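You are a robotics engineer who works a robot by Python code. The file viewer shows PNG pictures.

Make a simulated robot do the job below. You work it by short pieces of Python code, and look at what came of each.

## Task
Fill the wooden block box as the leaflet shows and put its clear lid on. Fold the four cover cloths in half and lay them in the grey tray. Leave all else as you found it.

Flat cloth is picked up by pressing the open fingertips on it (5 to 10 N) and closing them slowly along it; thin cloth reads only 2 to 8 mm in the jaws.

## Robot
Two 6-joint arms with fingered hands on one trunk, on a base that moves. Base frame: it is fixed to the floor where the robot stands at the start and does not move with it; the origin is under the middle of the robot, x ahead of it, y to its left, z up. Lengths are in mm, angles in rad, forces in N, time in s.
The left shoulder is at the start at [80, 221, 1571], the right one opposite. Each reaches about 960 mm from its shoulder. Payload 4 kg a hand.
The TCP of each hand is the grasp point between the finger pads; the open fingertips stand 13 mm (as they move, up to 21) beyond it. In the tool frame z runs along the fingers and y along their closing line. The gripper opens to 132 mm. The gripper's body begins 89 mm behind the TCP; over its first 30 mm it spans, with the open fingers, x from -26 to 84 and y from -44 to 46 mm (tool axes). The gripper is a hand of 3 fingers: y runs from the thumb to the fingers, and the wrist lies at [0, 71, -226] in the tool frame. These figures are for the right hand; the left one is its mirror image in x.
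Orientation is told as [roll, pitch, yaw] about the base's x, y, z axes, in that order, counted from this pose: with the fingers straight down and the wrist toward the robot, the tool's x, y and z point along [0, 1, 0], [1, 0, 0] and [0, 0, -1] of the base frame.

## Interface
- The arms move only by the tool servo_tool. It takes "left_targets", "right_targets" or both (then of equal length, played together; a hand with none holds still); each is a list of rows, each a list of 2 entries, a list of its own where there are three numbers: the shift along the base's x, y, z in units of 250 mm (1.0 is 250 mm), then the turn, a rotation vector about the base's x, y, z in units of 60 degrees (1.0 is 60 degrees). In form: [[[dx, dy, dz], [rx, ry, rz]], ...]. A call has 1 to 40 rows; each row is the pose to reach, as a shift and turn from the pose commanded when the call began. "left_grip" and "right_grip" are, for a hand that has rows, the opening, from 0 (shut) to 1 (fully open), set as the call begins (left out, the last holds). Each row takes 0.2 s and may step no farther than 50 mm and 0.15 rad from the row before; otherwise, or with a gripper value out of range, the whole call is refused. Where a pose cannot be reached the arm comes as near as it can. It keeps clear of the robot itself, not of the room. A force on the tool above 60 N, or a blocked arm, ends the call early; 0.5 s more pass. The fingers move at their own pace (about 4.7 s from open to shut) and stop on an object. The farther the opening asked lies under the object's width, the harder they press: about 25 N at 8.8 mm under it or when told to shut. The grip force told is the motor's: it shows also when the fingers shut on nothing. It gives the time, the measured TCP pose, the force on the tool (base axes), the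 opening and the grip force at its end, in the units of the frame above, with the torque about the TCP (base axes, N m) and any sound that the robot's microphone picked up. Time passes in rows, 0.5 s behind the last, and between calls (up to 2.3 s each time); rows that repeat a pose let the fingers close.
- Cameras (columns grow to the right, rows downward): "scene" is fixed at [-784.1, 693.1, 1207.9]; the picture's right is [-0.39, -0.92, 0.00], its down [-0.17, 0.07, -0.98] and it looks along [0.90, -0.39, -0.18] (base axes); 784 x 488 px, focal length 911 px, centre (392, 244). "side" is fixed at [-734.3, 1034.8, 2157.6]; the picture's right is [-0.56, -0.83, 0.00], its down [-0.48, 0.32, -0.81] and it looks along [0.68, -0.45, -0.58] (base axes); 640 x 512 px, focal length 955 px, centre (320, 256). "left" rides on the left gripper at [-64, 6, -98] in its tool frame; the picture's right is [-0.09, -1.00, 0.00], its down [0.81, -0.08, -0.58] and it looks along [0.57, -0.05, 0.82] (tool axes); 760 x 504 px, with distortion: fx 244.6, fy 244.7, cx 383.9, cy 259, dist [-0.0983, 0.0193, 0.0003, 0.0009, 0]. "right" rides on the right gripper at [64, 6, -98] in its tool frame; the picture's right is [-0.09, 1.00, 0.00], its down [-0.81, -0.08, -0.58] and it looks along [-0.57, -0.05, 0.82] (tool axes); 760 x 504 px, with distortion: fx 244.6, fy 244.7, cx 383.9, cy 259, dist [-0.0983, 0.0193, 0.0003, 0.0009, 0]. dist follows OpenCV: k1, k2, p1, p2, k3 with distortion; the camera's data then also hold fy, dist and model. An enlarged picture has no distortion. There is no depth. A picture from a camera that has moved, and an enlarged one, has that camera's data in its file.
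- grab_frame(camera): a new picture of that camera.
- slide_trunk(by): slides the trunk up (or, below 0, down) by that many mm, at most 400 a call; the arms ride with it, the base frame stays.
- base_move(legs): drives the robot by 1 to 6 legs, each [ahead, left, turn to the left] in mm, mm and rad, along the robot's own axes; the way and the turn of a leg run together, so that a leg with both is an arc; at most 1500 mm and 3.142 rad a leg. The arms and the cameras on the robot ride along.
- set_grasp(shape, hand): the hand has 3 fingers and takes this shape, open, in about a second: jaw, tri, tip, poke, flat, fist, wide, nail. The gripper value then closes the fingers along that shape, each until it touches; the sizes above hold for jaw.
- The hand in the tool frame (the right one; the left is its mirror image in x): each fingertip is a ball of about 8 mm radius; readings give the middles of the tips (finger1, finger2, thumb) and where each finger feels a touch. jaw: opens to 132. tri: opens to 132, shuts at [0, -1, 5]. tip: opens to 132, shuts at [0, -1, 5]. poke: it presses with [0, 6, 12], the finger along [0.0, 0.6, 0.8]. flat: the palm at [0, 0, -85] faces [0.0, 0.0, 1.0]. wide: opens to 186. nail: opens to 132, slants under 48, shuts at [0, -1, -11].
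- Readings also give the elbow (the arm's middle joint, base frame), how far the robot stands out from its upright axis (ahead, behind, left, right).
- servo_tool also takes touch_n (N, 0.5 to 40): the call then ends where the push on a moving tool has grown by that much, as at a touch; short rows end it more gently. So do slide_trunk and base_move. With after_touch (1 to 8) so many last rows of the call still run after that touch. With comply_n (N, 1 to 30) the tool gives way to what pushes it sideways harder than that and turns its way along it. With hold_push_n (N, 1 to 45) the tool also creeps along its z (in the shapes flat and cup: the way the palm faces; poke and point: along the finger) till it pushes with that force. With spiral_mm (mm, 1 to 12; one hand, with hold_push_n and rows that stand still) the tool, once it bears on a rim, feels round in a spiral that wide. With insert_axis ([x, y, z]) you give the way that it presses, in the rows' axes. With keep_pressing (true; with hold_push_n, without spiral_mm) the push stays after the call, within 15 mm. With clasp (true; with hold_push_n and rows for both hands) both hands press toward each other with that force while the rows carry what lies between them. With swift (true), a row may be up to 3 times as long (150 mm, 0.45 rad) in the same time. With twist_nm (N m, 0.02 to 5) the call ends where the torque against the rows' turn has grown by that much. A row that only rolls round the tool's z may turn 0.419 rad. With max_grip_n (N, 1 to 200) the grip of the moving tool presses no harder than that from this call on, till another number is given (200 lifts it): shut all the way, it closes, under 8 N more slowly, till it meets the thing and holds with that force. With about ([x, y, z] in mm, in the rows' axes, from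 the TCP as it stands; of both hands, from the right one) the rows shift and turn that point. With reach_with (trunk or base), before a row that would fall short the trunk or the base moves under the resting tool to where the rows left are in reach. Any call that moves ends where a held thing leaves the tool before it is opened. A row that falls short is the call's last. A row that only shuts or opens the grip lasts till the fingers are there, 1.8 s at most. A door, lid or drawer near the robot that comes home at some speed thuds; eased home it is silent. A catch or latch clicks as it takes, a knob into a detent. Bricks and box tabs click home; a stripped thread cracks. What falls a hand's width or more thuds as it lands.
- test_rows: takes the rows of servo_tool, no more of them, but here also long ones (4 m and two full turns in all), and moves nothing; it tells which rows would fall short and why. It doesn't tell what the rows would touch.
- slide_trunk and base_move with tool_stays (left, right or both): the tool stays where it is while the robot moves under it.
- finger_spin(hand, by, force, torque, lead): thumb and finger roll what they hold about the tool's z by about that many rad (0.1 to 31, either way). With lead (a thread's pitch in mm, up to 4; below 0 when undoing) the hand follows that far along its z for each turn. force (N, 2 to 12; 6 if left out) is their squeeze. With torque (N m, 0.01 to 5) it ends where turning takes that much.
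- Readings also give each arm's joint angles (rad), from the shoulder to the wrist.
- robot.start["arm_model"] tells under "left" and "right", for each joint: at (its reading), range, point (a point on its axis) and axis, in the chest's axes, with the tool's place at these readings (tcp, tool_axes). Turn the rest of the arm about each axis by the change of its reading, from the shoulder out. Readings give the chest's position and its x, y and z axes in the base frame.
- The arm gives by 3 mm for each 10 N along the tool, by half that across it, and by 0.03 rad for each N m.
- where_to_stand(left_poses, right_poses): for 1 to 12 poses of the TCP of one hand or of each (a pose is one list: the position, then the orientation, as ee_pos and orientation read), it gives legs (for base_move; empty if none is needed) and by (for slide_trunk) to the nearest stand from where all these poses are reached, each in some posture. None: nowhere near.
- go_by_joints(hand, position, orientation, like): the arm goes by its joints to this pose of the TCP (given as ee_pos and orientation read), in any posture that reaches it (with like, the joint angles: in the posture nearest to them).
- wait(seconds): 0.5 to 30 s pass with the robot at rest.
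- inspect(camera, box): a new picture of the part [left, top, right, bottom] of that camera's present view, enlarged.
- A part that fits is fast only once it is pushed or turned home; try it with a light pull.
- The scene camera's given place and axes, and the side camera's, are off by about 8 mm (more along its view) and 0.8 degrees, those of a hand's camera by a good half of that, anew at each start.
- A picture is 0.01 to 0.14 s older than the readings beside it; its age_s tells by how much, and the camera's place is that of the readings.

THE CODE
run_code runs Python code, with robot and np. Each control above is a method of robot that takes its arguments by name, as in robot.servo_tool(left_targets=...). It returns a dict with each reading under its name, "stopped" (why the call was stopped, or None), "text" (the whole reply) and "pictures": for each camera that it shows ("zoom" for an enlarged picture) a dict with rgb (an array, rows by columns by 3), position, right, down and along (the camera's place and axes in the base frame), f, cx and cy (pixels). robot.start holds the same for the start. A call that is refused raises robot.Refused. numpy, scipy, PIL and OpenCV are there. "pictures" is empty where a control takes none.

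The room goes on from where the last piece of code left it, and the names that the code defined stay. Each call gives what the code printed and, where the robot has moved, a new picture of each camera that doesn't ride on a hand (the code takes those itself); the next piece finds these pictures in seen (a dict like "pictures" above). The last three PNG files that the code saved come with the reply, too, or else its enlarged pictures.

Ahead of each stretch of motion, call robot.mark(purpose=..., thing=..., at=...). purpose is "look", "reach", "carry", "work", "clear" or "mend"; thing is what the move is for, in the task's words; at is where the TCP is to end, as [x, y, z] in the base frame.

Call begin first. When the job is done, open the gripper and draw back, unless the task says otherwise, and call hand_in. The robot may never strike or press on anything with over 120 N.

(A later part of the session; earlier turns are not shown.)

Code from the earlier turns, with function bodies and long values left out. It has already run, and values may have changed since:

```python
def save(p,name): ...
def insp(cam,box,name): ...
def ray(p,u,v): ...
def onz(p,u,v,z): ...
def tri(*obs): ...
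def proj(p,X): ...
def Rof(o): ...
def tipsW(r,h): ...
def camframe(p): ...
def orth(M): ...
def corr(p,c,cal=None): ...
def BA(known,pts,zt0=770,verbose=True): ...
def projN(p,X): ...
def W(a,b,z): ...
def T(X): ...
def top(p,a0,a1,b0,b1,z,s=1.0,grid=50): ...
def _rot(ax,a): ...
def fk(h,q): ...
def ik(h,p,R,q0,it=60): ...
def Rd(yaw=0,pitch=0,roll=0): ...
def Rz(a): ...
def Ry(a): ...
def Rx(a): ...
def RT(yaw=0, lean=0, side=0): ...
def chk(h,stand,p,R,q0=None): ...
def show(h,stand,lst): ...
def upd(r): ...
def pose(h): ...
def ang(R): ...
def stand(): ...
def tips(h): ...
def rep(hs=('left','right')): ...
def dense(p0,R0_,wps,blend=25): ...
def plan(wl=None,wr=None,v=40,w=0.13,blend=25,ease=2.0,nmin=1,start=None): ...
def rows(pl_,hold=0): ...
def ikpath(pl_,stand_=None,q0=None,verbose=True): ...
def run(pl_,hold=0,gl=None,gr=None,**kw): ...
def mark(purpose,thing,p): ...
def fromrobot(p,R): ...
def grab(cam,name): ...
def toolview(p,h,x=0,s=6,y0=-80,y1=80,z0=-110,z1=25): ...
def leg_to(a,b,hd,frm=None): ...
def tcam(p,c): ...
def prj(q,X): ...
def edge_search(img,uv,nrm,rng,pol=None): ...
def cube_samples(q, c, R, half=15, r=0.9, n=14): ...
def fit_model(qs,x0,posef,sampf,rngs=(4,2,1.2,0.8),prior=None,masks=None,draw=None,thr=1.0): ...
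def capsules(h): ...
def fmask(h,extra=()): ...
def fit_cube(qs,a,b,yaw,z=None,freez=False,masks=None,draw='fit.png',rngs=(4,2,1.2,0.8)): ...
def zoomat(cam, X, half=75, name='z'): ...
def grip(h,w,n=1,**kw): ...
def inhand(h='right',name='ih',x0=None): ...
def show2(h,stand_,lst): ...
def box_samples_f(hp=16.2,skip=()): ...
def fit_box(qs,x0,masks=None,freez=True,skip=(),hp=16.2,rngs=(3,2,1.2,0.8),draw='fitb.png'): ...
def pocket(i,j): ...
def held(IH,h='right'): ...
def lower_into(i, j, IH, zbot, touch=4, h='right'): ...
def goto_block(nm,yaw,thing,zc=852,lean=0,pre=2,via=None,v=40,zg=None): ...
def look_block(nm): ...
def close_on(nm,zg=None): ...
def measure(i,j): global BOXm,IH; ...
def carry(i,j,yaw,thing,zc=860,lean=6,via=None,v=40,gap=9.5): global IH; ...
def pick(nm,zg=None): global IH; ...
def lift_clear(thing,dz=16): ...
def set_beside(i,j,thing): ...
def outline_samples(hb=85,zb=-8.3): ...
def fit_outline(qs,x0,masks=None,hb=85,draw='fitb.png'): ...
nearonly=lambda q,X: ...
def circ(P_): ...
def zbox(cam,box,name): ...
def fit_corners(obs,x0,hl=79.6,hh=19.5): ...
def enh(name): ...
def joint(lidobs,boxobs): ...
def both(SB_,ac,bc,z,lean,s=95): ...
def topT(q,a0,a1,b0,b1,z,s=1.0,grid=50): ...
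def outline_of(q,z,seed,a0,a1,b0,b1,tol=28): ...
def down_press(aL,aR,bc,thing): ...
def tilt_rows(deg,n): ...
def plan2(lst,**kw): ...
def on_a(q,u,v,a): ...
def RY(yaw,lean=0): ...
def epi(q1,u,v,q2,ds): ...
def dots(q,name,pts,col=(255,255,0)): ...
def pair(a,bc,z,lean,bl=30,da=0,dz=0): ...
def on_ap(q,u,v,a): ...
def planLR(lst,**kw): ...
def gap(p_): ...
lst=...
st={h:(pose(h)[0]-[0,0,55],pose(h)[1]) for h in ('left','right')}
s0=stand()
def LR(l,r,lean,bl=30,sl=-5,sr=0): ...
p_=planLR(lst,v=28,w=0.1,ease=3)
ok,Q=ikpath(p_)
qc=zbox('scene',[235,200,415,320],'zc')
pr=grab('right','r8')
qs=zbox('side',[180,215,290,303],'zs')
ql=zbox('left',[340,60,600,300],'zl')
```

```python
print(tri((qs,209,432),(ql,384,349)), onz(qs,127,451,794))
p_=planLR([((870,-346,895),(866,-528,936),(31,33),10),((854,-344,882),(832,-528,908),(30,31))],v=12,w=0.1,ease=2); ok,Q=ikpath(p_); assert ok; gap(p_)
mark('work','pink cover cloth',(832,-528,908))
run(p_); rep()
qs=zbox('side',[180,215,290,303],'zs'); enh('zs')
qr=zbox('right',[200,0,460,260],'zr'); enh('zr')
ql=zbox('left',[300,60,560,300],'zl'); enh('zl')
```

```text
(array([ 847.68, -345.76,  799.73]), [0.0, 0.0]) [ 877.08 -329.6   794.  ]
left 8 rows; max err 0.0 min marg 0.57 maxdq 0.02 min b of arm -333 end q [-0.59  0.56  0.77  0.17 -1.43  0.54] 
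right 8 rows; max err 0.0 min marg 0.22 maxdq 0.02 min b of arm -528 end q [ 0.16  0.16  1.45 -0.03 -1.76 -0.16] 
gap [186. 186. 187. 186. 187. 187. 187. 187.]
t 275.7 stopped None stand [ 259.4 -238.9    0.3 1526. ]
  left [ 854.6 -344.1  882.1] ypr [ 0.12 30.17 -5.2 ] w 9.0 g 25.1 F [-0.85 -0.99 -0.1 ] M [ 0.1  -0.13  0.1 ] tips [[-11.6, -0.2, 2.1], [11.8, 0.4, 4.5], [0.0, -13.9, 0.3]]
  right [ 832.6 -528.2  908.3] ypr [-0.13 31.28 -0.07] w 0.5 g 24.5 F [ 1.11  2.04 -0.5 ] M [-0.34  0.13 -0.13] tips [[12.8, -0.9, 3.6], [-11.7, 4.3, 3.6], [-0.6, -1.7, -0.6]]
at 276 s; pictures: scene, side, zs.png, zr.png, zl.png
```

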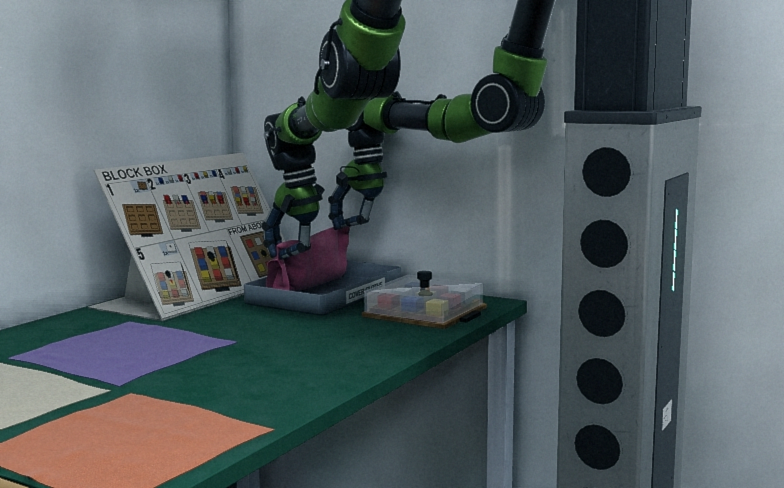

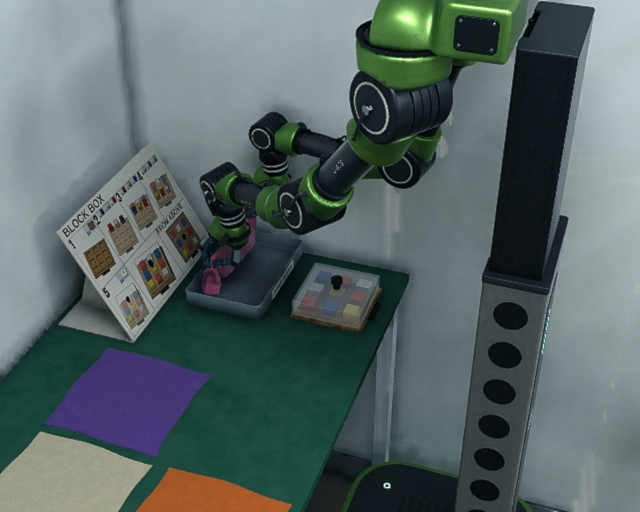

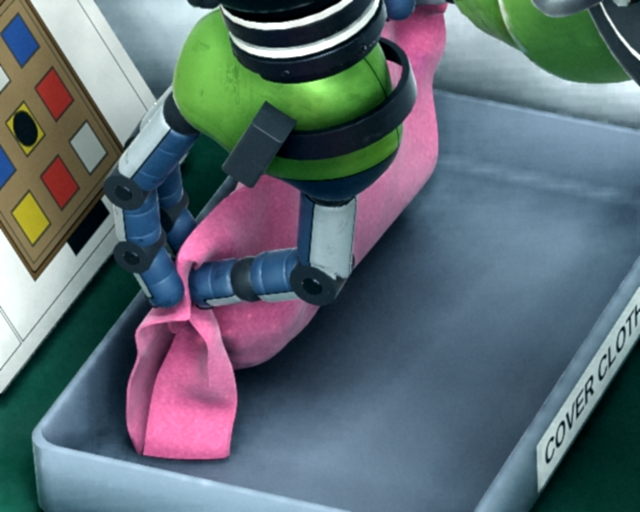

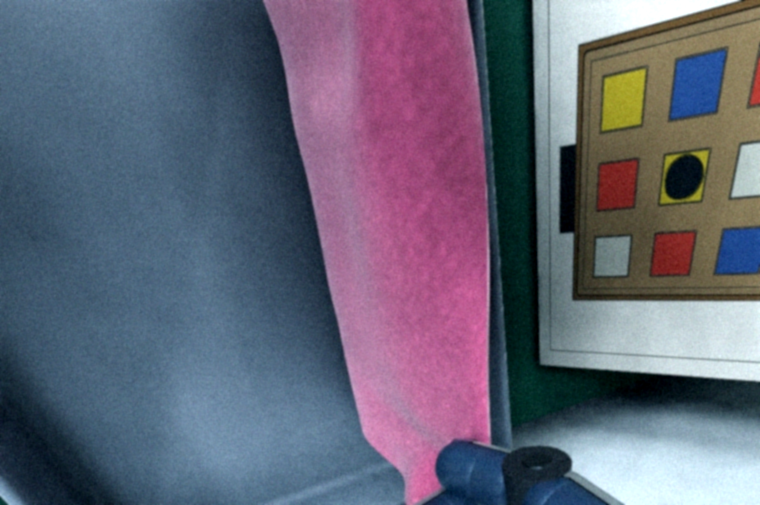

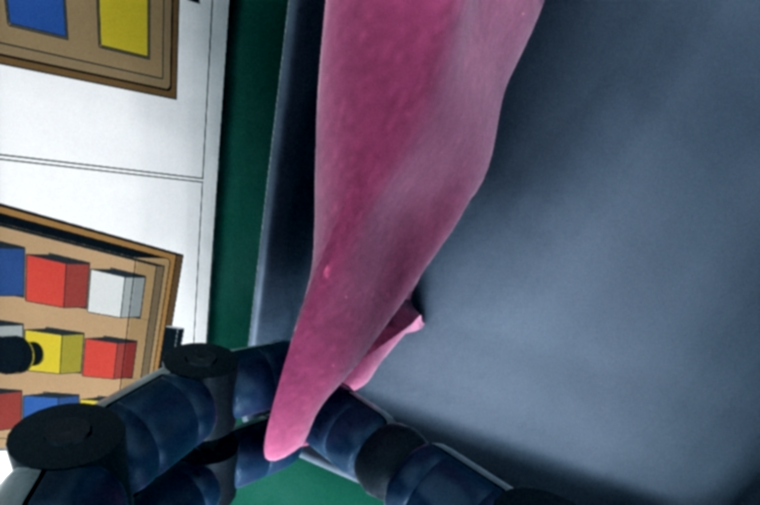

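```python
print(tri((qs,229,458),(ql,424,322)), onz(qs,143,455,787), onz(qs,138,455,794))
p_=planLR([((852,-344,880),(832,-528,893),(30,31),10),((852,-343,875),(860,-529,866),(29,29))],v=12,w=0.1,ease=2); ok,Q=ikpath(p_); assert ok; gap(p_)
mark('work','pink cover cloth',(860,-529,866))
run(p_); rep()
qs=zbox('side',[180,215,290,303],'zs'); enh('zs')
qr=zbox('right',[230,0,490,300],'zr'); enh('zr')
qc=zbox('scene',[235,210,400,320],'zc'); enh('zc')
```

```text
(array([ 842.12, -350.61,  784.42]), [0.2, 0.2]) [ 874.21 -337.52  787.  ] [ 871.73 -328.69  794.  ]
left 7 rows; max err 0.0 min marg 0.58 maxdq 0.02 min b of arm -330 end q [-0.59  0.58  0.72  0.18 -1.42  0.53] 
right 7 rows; max err 0.0 min marg 0.25 maxdq 0.07 min b of arm -529 end q [ 0.15  0.28  1.16 -0.03 -1.64 -0.15] 
gap [187. 186. 185. 185. 185. 186. 186.]
t 277.7 stopped None stand [ 259.3 -239.     0.3 1526. ]
  left [ 851.7 -343.2  875.2] ypr [-0.32 28.98 -5.32] w 9.0 g 24.9 F [-0.85 -0.99 -0.2 ] M [ 0.08 -0.13  0.08] tips [[-11.6, -0.2, 2.1], [11.8, 0.4, 4.5], [0.0, -13.9, 0.3]]
  right [ 859.4 -528.8  865.8] ypr [ 0.26 28.88  0.13] w 0.4 g 25.1 F [ 1.1   1.68 -0.6 ] M [-0.28  0.12 -0.09] tips [[12.8, -0.9, 3.6], [-11.7, 4.3, 3.6], [-0.6, -1.7, -0.6]]
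at 278 s; pictures: scene, side, zs.png, zr.png, zc.png
```

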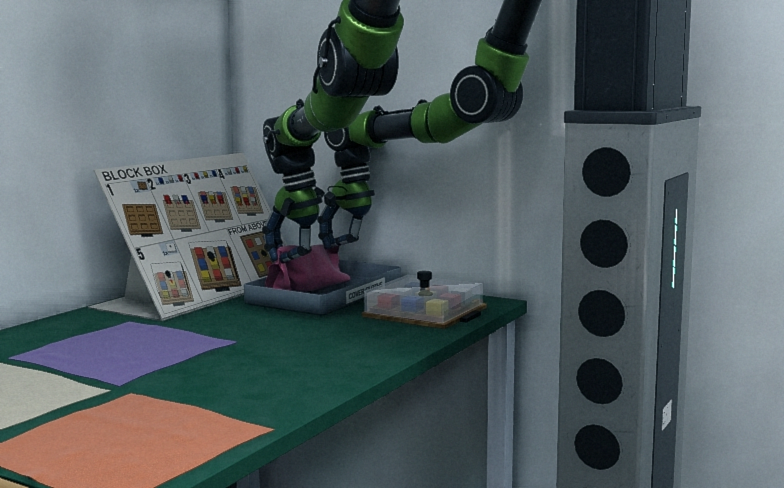

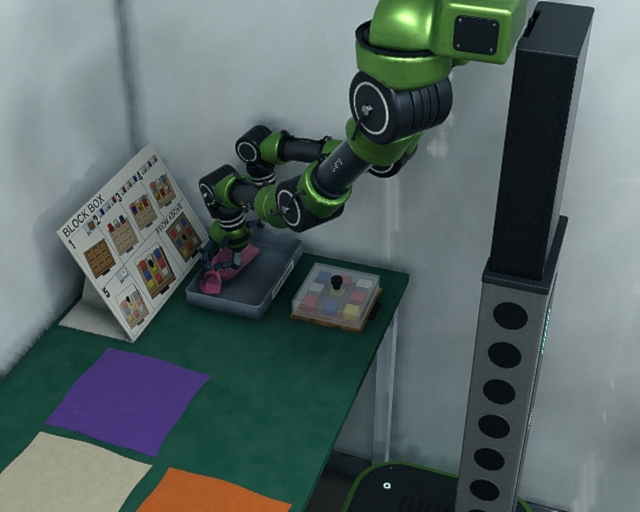

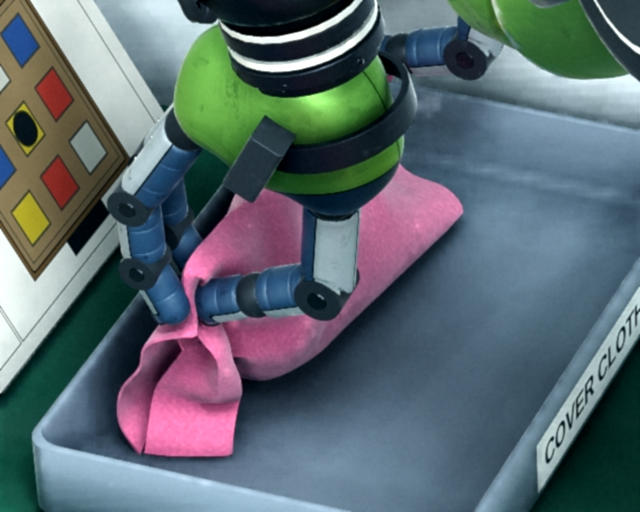

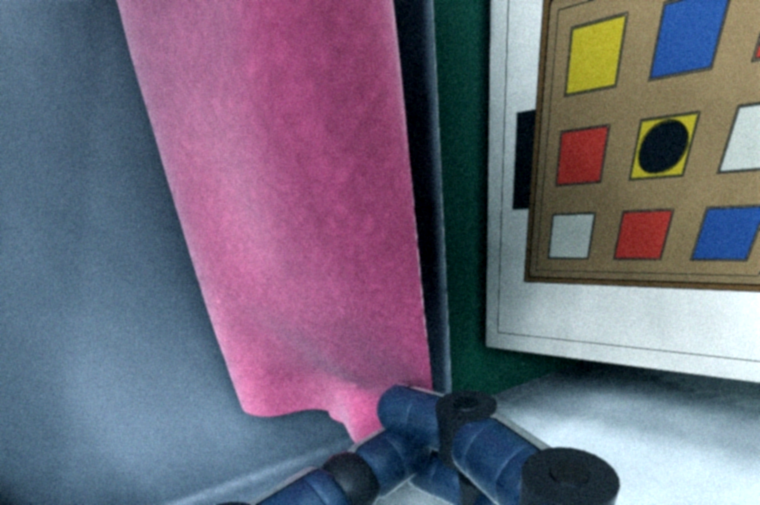

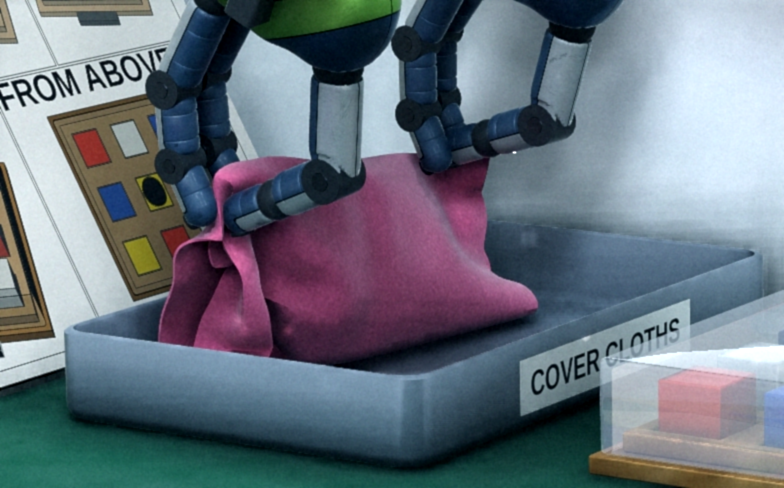

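```python
p_=planLR([((835,-342,864),(843,-528,855),(27,27),10),((802,-341,830),(812,-527,828),(22,22))],v=12,w=0.1,ease=2); ok,Q=ikpath(p_); assert ok; gap(p_)
mark('work','pink cover cloth',(812,-527,828))
run(p_); rep()
qs=zbox('side',[185,225,295,313],'zs'); enh('zs')
qr=zbox('right',[230,0,560,300],'zr'); enh('zr')
ql=zbox('left',[200,0,530,300],'zl'); enh('zl')
```

```text
left 8 rows; max err 0.0 min marg 0.54 maxdq 0.04 min b of arm -328 end q [-0.6   0.58  0.58  0.25 -1.39  0.51] 
right 8 rows; max err 0.0 min marg 0.34 maxdq 0.01 min b of arm -529 end q [ 0.15  0.25  1.1  -0.05 -1.67 -0.15] 
gap [186. 186. 186. 186. 186. 186. 186. 186.]
t 279.9 stopped None stand [ 259.4 -238.9    0.3 1526. ]
  left [ 801.8 -341.2  829.3] ypr [ 0.02 21.67 -4.57] w 8.6 g 25.0 F [-0.69 -0.61 -0.3 ] M [ 0.05 -0.11  0.06] tips [[-11.6, -0.2, 2.1], [11.8, 0.4, 4.5], [0.4, -13.3, 1.0]]
  right [ 812.  -527.4  828. ] ypr [-0.14 22.12  0.05] w 0.5 g 24.7 F [ 0.88  1.21 -0.1 ] M [-0.21  0.13 -0.04] tips [[12.8, -0.9, 3.6], [-11.7, 4.3, 3.6], [-0.6, -1.7, -0.6]]
at 280 s; pictures: scene, side, zs.png, zr.png, zl.png
```

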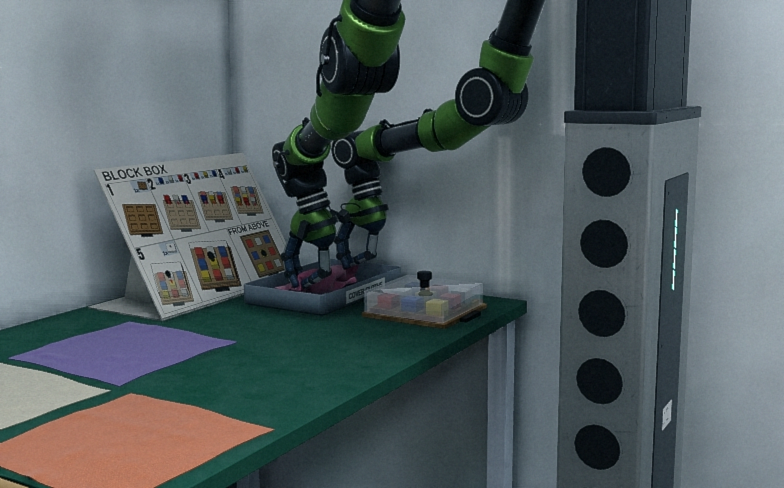

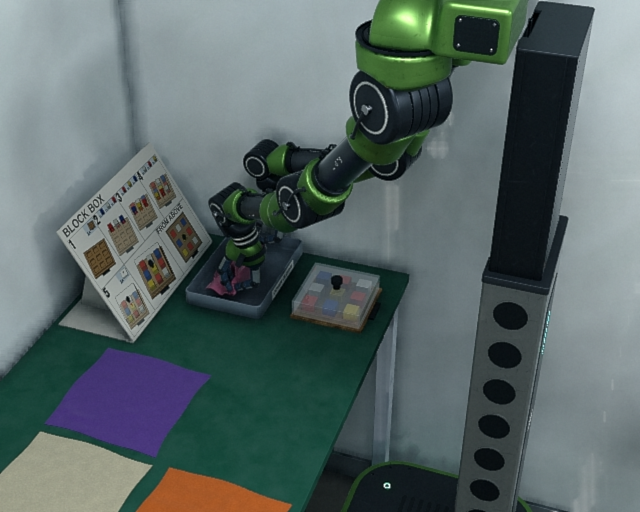

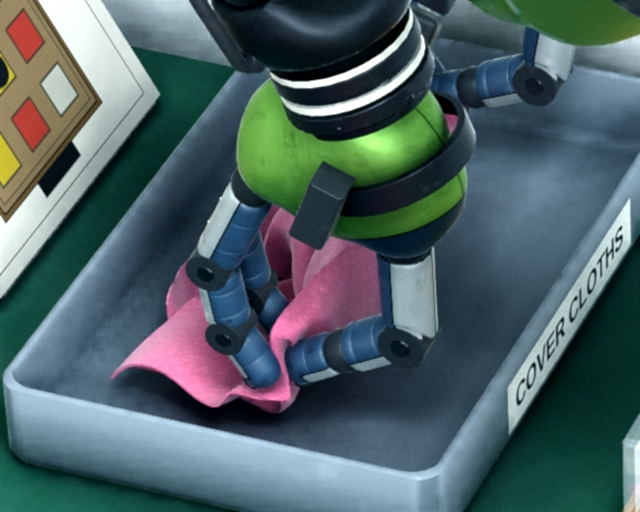

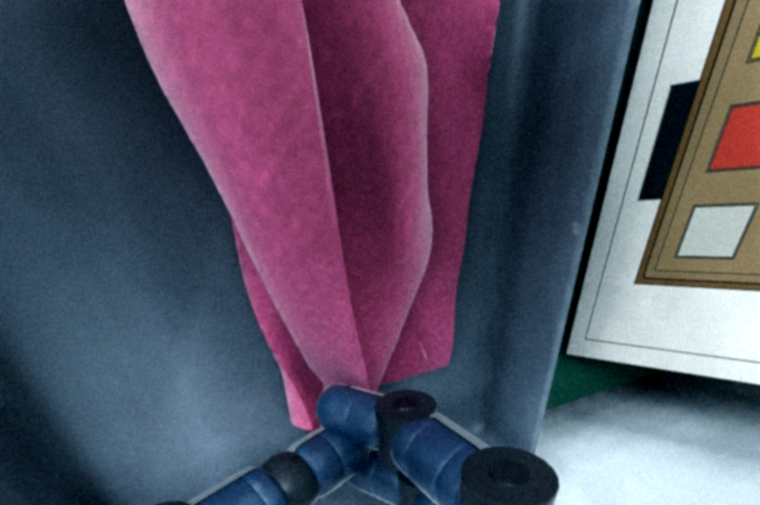

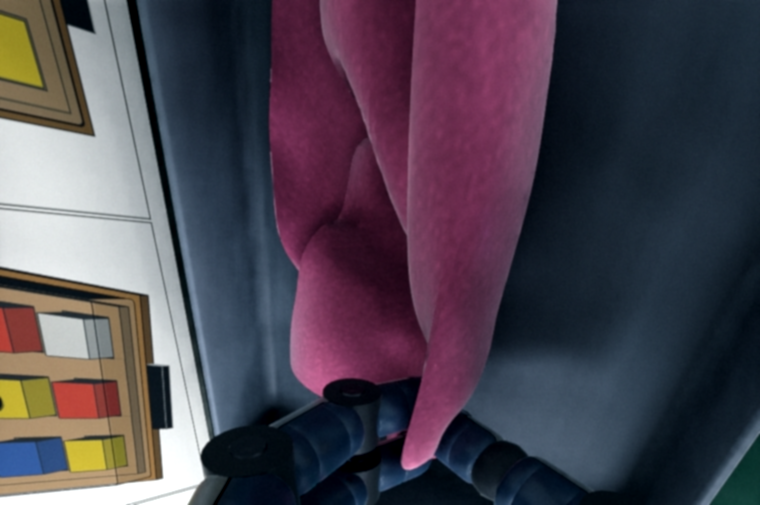

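```python
for uv in [(450,366),(470,200),(497,0),(385,385)]: print('R bottom',uv,onz(qr,*uv,787).round())
for uv in [(432,240),(425,60),(400,0),(375,385)]: print('R top bulge',uv,onz(qr,*uv,797).round())
for uv in [(272,0),(272,150),(282,240),(300,270)]: print('L bottom',uv,onz(ql,*uv,787).round())
for uv in [(320,20),(365,135),(405,230),(320,225),(292,350)]: print('L top',uv,onz(ql,*uv,797).round())
print(onz(qs,112,377,787),onz(qs,112,377,795), onz(qs,167,310,787))
pr=grab('right','r9'); pl_=grab('left','l15'); qc=zbox('scene',[255,240,385,321],'zc'); enh('zc')
```

```text
R bottom (450, 366) [ 874. -532.  787.]
R bottom (470, 200) [ 879. -469.  787.]
R bottom (497, 0) [ 883. -421.  787.]
R bottom (385, 385) [ 842. -533.  787.]
R top bulge (432, 240) [ 857. -478.  797.]
R top bulge (425, 60) [ 854. -435.  797.]
R top bulge (400, 0) [ 847. -425.  797.]
R top bulge (375, 385) [ 833. -526.  797.]
L bottom (272, 0) [ 883. -456.  787.]
L bottom (272, 150) [ 887. -417.  787.]
L bottom (282, 240) [ 884. -387.  787.]
L bottom (300, 270) [ 875. -377.  787.]
L top (320, 20) [ 859. -448.  797.]
L top (365, 135) [ 842. -423.  797.]
L top (405, 230) [ 825. -398.  797.]
L top (320, 225) [ 859. -395.  797.]
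L top (292, 350) [ 874. -345.  797.]
[ 880.75 -349.41  787.  ] [ 875.7  -340.04  795.  ] [ 879.09 -399.03  787.  ]
at 280 s; pictures: r9.png, l15.png, zc.png
```

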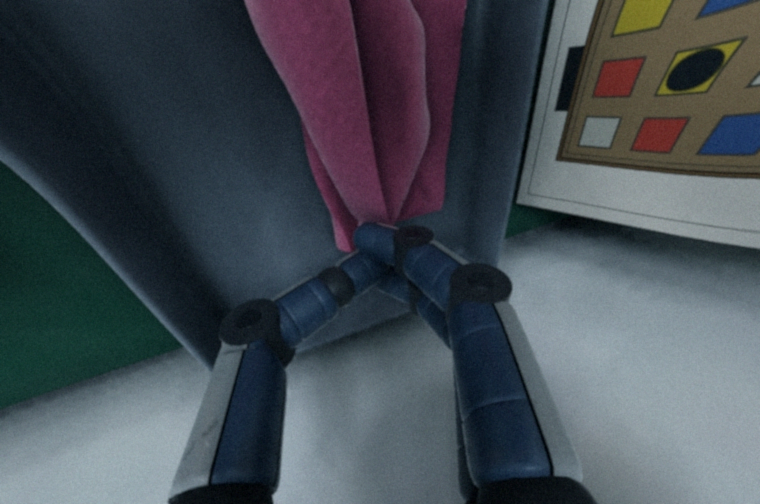

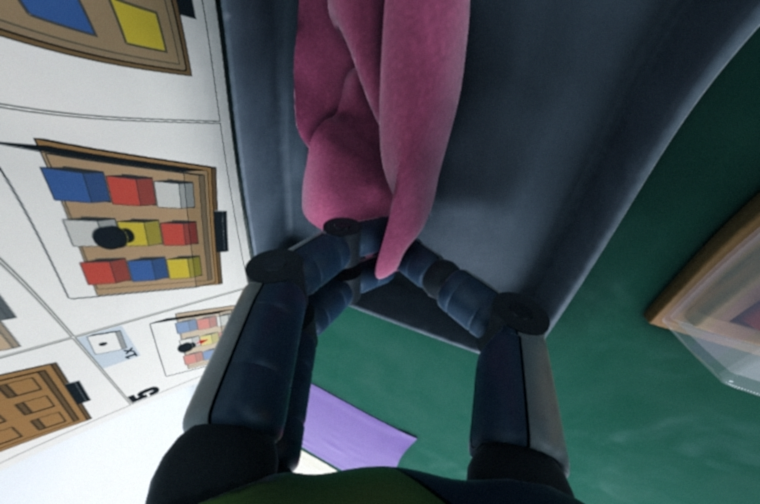

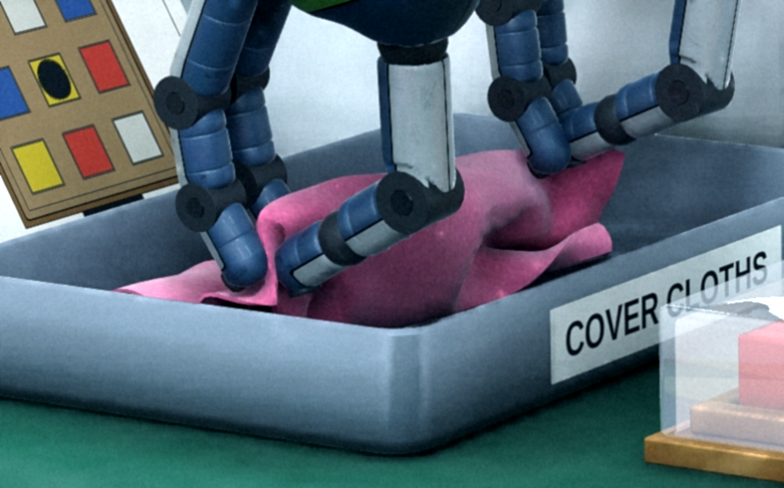

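```python
mark('mend','pink cover cloth',(868,-530,948))
p_=planLR([((835,-342,868),(842,-528,872),(27,27),20),((866,-344,925),(866,-529,950),(32,34))],v=20,w=0.1,ease=2); ok,Q=ikpath(p_); assert ok; gap(p_)
run(p_,hold=2); rep()
qs=zbox('side',[180,205,300,301],'zs0'); enh('zs0')
pL,RL=pose('left')
p_=plan(wl=[(pL+[0,18,0],RL)],v=2,ease=0); 
r=run(p_,touch_n=3); rep(); print(np.linalg.norm(pose('left')[0]-pose('right')[0]))
qs=zbox('side',[180,205,300,301],'zs'); enh('zs')
qc=zbox('scene',[235,195,400,315],'zc'); enh('zc')
```

```text
left 9 rows; max err 0.0 min marg 0.46 maxdq 0.07 min b of arm -330 end q [-0.59  0.53  0.95  0.15 -1.55  0.57] 
right 9 rows; max err 0.0 min marg 0.20 maxdq 0.06 min b of arm -529 end q [ 0.16  0.22  1.48 -0.02 -1.81 -0.15] 
gap [186. 186. 186. 186. 186. 186. 186. 187. 187.]
t 282.1 stopped None stand [ 259.4 -238.9    0.3 1526. ]
  left [ 866.2 -344.   925.1] ypr [ 0.2  31.96 -5.05] w 8.3 g 25.4 F [-0.86 -1.35 -0.4 ] M [ 0.11 -0.12  0.11] tips [[-11.6, -0.2, 2.1], [11.8, 0.4, 4.5], [0.4, -13.3, 1.0]]
  right [ 866.2 -528.9  950.3] ypr [-0.15 33.8  -0.18] w 0.4 g 24.7 F [ 1.37  2.22 -0.2 ] M [-0.35  0.2  -0.16] tips [[12.8, -0.9, 3.6], [-11.7, 4.3, 3.6], [-0.6, -1.7, -0.6]]
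t 284.9 stopped stopped in row 9 (left hand): the force on the tool changed by as much as was asked; the commanded pose now lies on the row's line, as far along as the tool got stand [ 259.4 -238.9    0.3 1526. ]
  left [ 865.4 -333.   925.8] ypr [ 0.2  31.96 -5.05] w 8.3 g 25.0 F [-0.43 -3.65 -0.4 ] M [ 0.14 -0.11  0.16] tips [[-11.6, -0.2, 2.1], [11.8, 0.4, 4.5], [0.4, -13.3, 1.0]]
  right [ 865.9 -528.5  950.1] ypr [-0.01 33.8  -0.1 ] w 0.4 g 24.9 F [ 1.18  4.34 -0.8 ] M [-0.34  0.18 -0.15] tips [[12.8, -0.9, 3.6], [-11.7, 4.3, 3.6], [-0.6, -1.7, -0.6]]
196.99870557950376
at 285 s; pictures: scene, side, zs0.png, zs.png, zc.png
```

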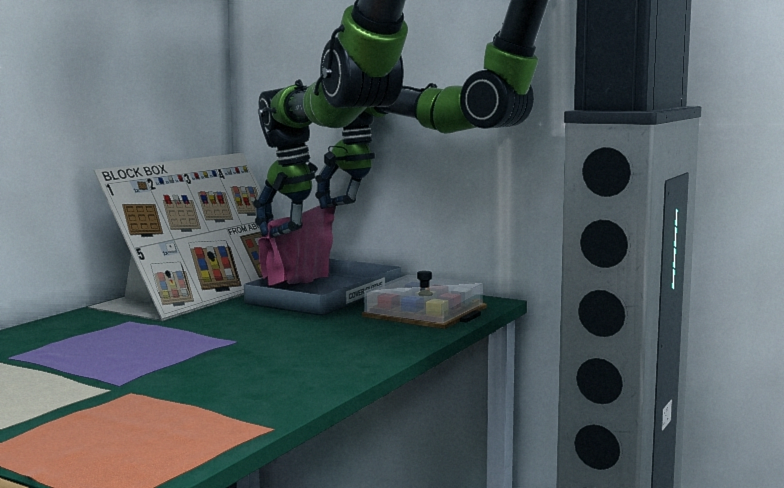

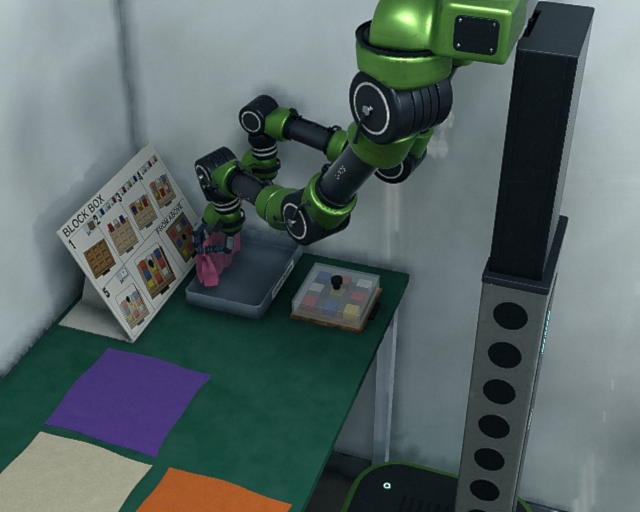

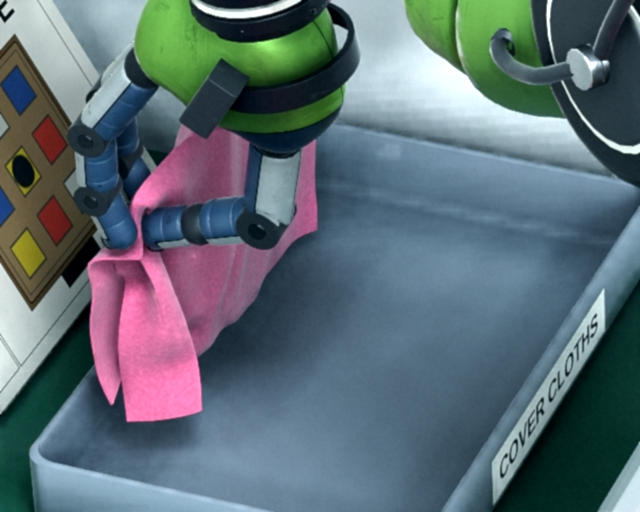

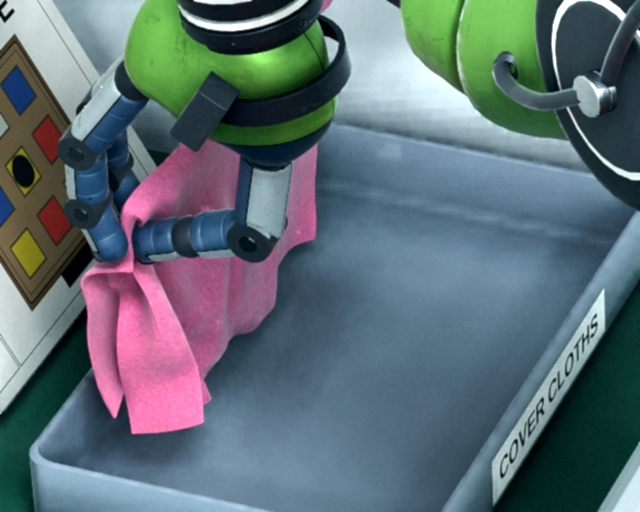

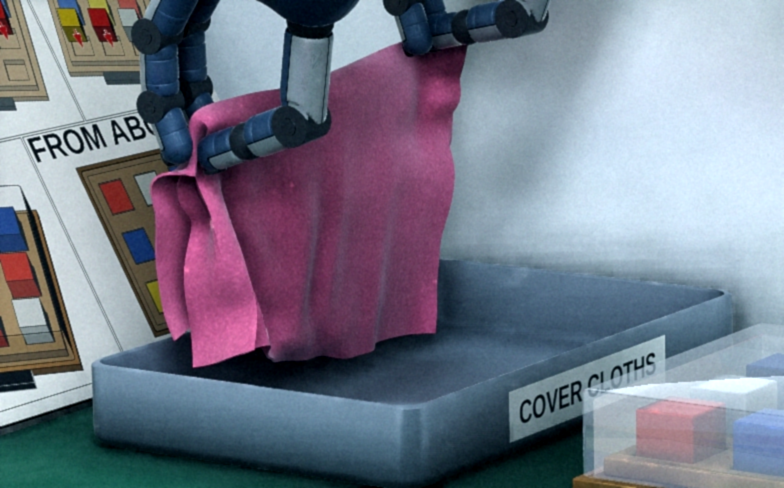

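```python
def spaced(l,r,D=193):
    # l,r = (a,z); right b fixed
    bR=r[2] if len(r)>2 else -529
    db=np.sqrt(D**2-(l[0]-r[0])**2-(l[1]-r[1])**2); return (l[0],bR+db,l[1]),(r[0],bR,r[1])
lst=[(*spaced((862,912),(857,938)),(29,32),10),(*spaced((850,903),(824,908)),(26,28),8),(*spaced((852,903),(827,894)),(25,26),10),(*spaced((868,903),(868,879)),(22,20))]
p_=planLR(lst,v=12,w=0.1,ease=2); ok,Q=ikpath(p_); assert ok; gap(p_)
mark('work','pink cover cloth',(868,-529,879))
run(p_); rep()
qs=zbox('side',[180,215,290,303],'zs'); enh('zs')
qr=zbox('right',[230,0,560,300],'zr'); enh('zr')
ql=zbox('left',[200,0,530,300],'zl'); enh('zl')
```

```text
left 12 rows; max err 0.0 min marg 0.44 maxdq 0.06 min b of arm -324 end q [-0.54  0.71  0.59  0.23 -1.53  0.48] 
right 12 rows; max err 0.0 min marg 0.19 maxdq 0.09 min b of arm -529 end q [ 0.14  0.42  1.01 -0.05 -1.78 -0.14] 
gap [196. 194. 193. 192. 193. 193. 193. 193. 192. 193. 193. 193.]
t 288.1 stopped None stand [ 259.4 -238.9    0.3 1526. ]
  left [ 868.7 -338.1  902.2] ypr [-0.03 22.38 -5.1 ] w 8.3 g 25.2 F [-0.38 -1.71 -0.9 ] M [ 0.08 -0.09  0.07] tips [[-11.6, -0.2, 2.1], [11.8, 0.4, 4.5], [0.4, -13.3, 1.0]]
  right [ 868.1 -528.9  878.9] ypr [ 0.   19.88  0.16] w 0.4 g 24.7 F [ 0.29  2.26 -0.3 ] M [-0.26  0.04 -0.04] tips [[12.8, -0.9, 3.6], [-11.7, 4.3, 3.6], [-0.6, -1.7, -0.6]]
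at 289 s; pictures: scene, side, zs.png, zr.png, zl.png
```

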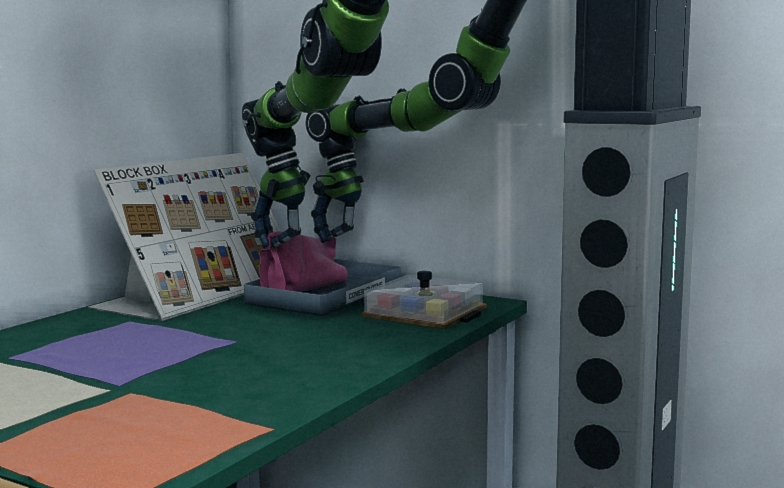

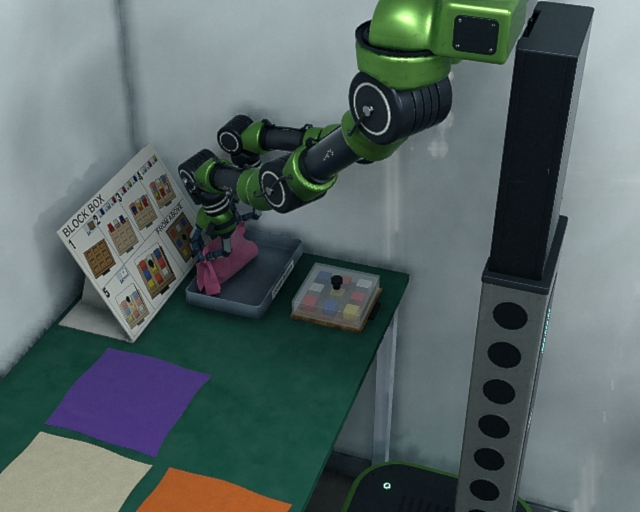

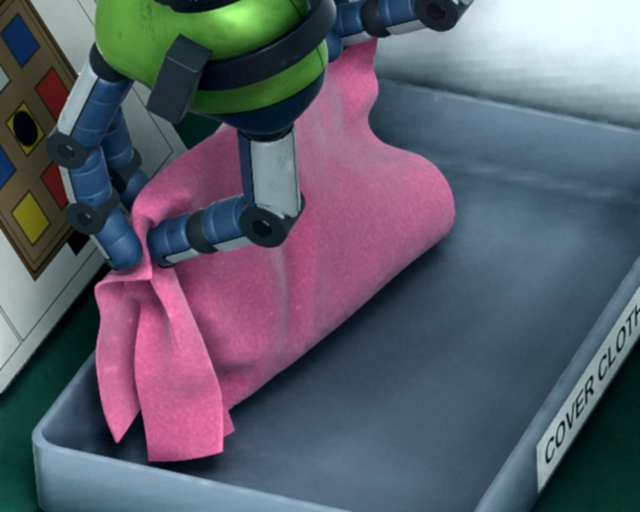

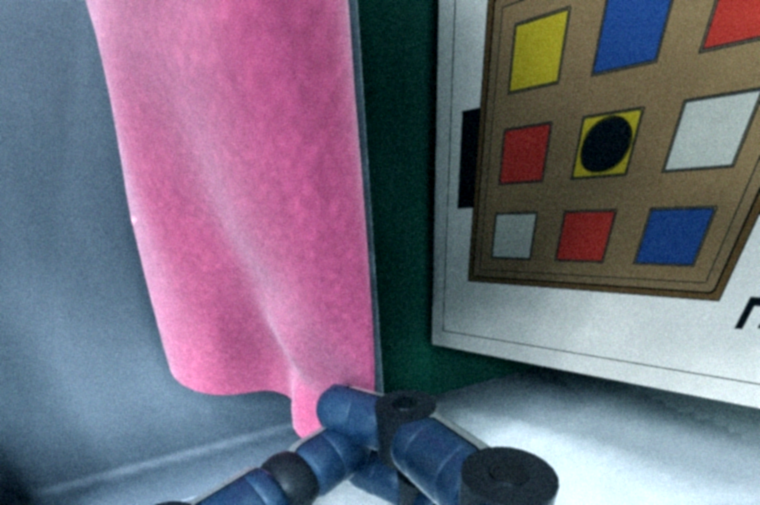

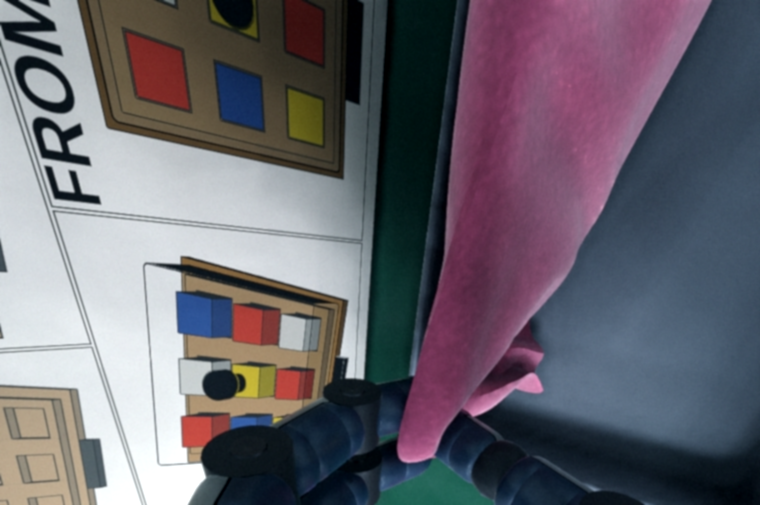

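```python
print(onz(qs,149,461,795),onz(qs,116,443,812))
lst=[(*spaced((860,892),(866,876)),(22,20),6),(*spaced((842,876),(848,865)),(21,19),8),(*spaced((812,852),(818,846)),(20,18))]
p_=planLR(lst,v=12,w=0.1,ease=2); ok,Q=ikpath(p_); assert ok; gap(p_)
mark('work','pink cover cloth',(818,-529,846))
run(p_); rep()
qs=zbox('side',[185,220,295,308],'zs'); enh('zs')
qr=zbox('right',[230,0,560,300],'zr'); enh('zr')
ql=zbox('left',[200,0,530,300],'zl'); enh('zl')
```

```text
[ 865.19 -325.42  795.  ] [ 872.14 -311.96  812.  ]
left 9 rows; max err 0.0 min marg 0.49 maxdq 0.04 min b of arm -323 end q [-0.58  0.59  0.64  0.26 -1.49  0.5 ] 
right 9 rows; max err 0.0 min marg 0.23 maxdq 0.02 min b of arm -529 end q [ 0.15  0.31  1.08 -0.06 -1.77 -0.15] 
gap [192. 193. 193. 193. 193. 193. 193. 193. 193.]
t 291.3 stopped None stand [ 259.4 -238.9    0.3 1526. ]
  left [ 811.5 -335.7  852.9] ypr [-0.18 19.89 -5.13] w 8.2 g 25.2 F [-0.28 -1.4  -0.5 ] M [ 0.07 -0.06  0.06] tips [[-11.6, -0.2, 2.1], [11.8, 0.4, 4.5], [0.4, -13.3, 1.0]]
  right [ 817.5 -528.5  846.2] ypr [ 0.06 18.28  0.02] w 0.4 g 25.2 F [ 0.63  1.89 -0.3 ] M [-0.16  0.12 -0.02] tips [[12.8, -0.9, 3.6], [-11.7, 4.3, 3.6], [-0.6, -1.7, -0.6]]
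at 291 s; pictures: scene, side, zs.png, zr.png, zl.png
```

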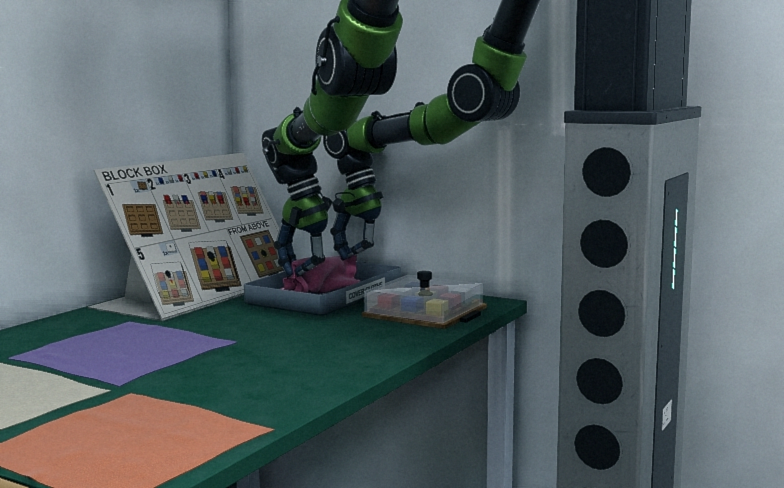

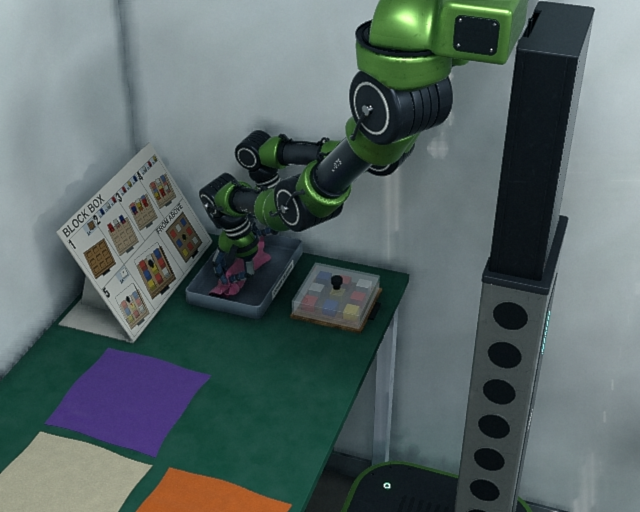

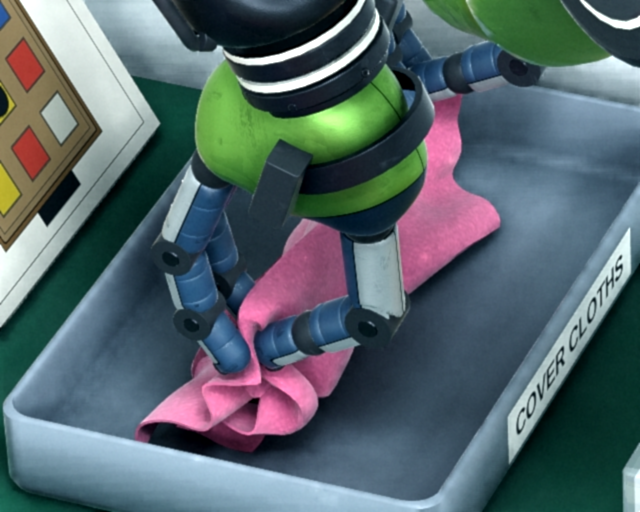

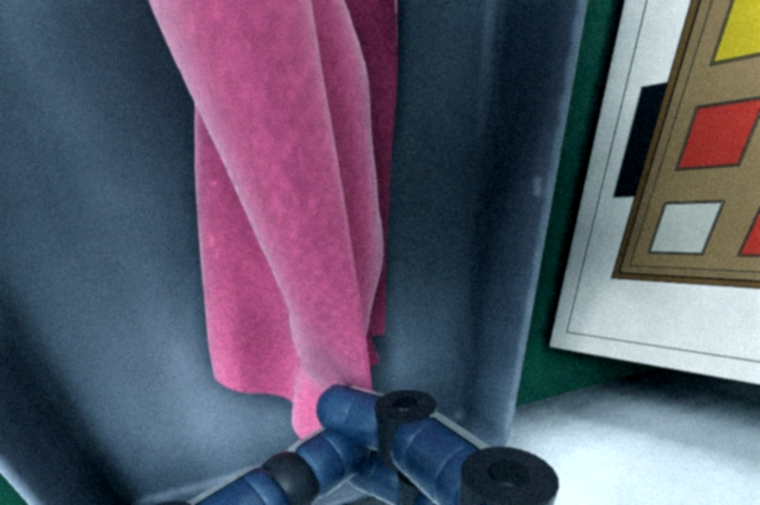

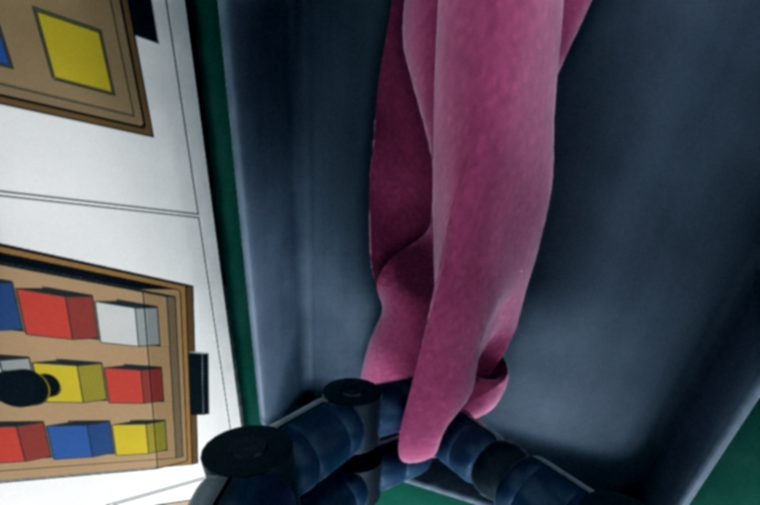

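```python
for uv in [(385,335),(378,362),(397,50),(383,250),(215,375),(195,120)]: print('R',uv,onz(qr,*uv,788).round(),onz(qr,*uv,805).round())
for uv in [(390,10),(370,200),(378,280),(365,375)]: print('L',uv,onz(ql,*uv,788).round())
print(onz(qs,137,438,788),onz(qs,252,451,788))
qr=zbox('right',[330,0,450,240],'zr'); enh('zr')
ql=zbox('left',[320,0,440,240],'zl'); enh('zl')
qc=zbox('scene',[265,240,385,315],'zc'); enh('zc')
```

```text
R (385, 335) [ 851. -518.  788.] [ 845. -512.  805.]
R (378, 362) [ 847. -530.  788.] [ 841. -522.  805.]
R (397, 50) [ 859. -429.  788.] [ 852. -433.  805.]
R (383, 250) [ 852. -484.  788.] [ 846. -481.  805.]
R (215, 375) [ 777. -521.  788.] [ 779. -514.  805.]
R (195, 120) [ 795. -443.  788.] [ 795. -445.  805.]
L (390, 10) [ 859. -457.  788.]
L (370, 200) [ 862. -402.  788.]
L (378, 280) [ 856. -371.  788.]
L (365, 375) [ 860. -324.  788.]
[ 861.34 -332.25  788.  ] [ 813.85 -340.23  788.  ]
at 291 s; pictures: zr.png, zl.png, zc.png
```

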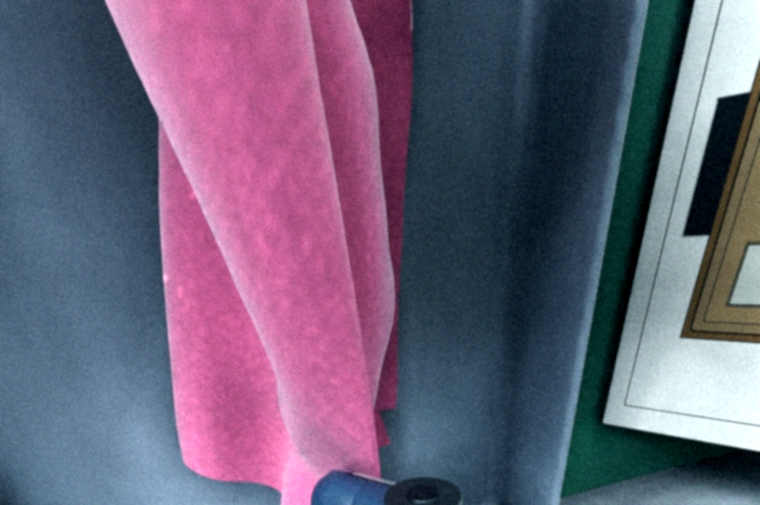

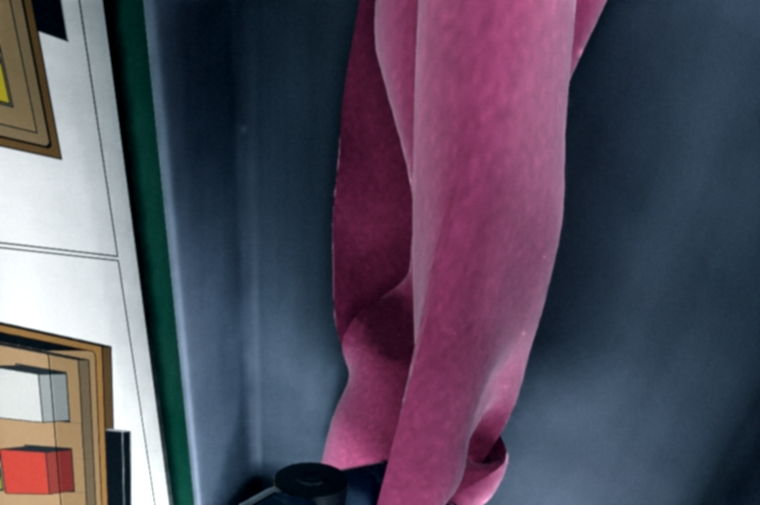

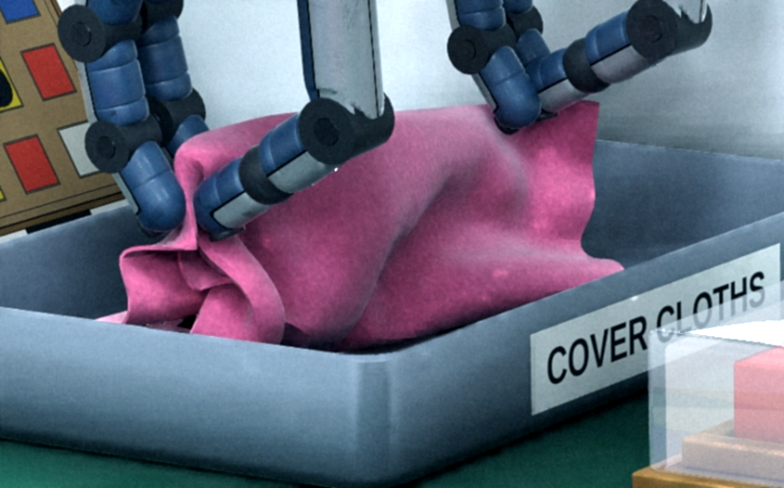

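```python
mark('mend','pink cover cloth',(625,-35,1056))
grip('left',55,n=1); rep(['left'])
upd(robot.slide_trunk(by=55)); rep()
wl=[((790,-300,945),RT(0,28,-3),40),((700,-50,975),RT(0,32),60),((640,170,976),RT(0,32))]
wr=[((810,-515,1000),RT(0,33),50),((785,-380,1066),RT(0,43),60),((690,-170,1066),RT(0,45),60),((625,-35,1056),RT(0,44))]
p_=plan(wl=wl,wr=wr,v=32,w=0.11,ease=3); ok,Q=ikpath(p_); gap(p_)
print(robot.test_rows(**rows(p_))['text'][:200])
```

```text
t 292.3 stopped None stand [ 259.4 -238.9    0.3 1526. ]
  left [ 811.4 -335.4  852.6] ypr [-0.18 19.89 -5.13] w 55.1 g 0.0 F [-0.25 -0.68 -0.5 ] M [ 0.07 -0.04  0.05] tips [[-11.4, 35.0, 5.7], [12.5, 35.5, 5.0], [-0.4, -36.9, 3.5]]
t 293.7 stopped None stand [ 259.3 -239.     0.3 1581.3]
  left [ 811.6 -335.8  906.8] ypr [-0.18 19.89 -5.13] w 55.1 g 0.1 F [-0.25 -0.68 -0.2 ] M [ 0.06 -0.06  0.04] tips [[-11.4, 35.0, 5.7], [12.5, 35.5, 5.0], [-0.4, -36.9, 3.5]]
  right [ 818.3 -528.9  900.9] ypr [ 0.06 18.28  0.02] w 0.4 g 25.1 F [ 0.69  1.97 -0.3 ] M [-0.34  0.1  -0.06] tips [[12.8, -0.9, 3.6], [-11.7, 4.3, 3.6], [-0.6, -1.7, -0.6]]
left 23 rows; max err 0.0 min marg 0.20 maxdq 0.21 min b of arm -318 end q [ 0.66 -0.2   1.88 -0.09 -1.79 -0.68] 
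right 23 rows; max err 0.0 min marg 0.15 maxdq 0.17 min b of arm -528 end q [-1.17  0.22  1.59 -0.06 -1.78  1.16] 
gap [196. 202. 215. 232. 245. 250. 252. 254. 254. 252. 249. 245. 241. 238. 235. 233. 230. 228. 226. 223. 222. 221. 221.]
every row is in reach
left fingertips at the last pose, as now bent (base frame): [[450.0, 524.0, 991.0], [437.0, 544.0, 991.0], [394.0, 497.0, 954.0]]
right fingertips at the last pose, as now bent (
at 294 s; pictures: scene, side
```

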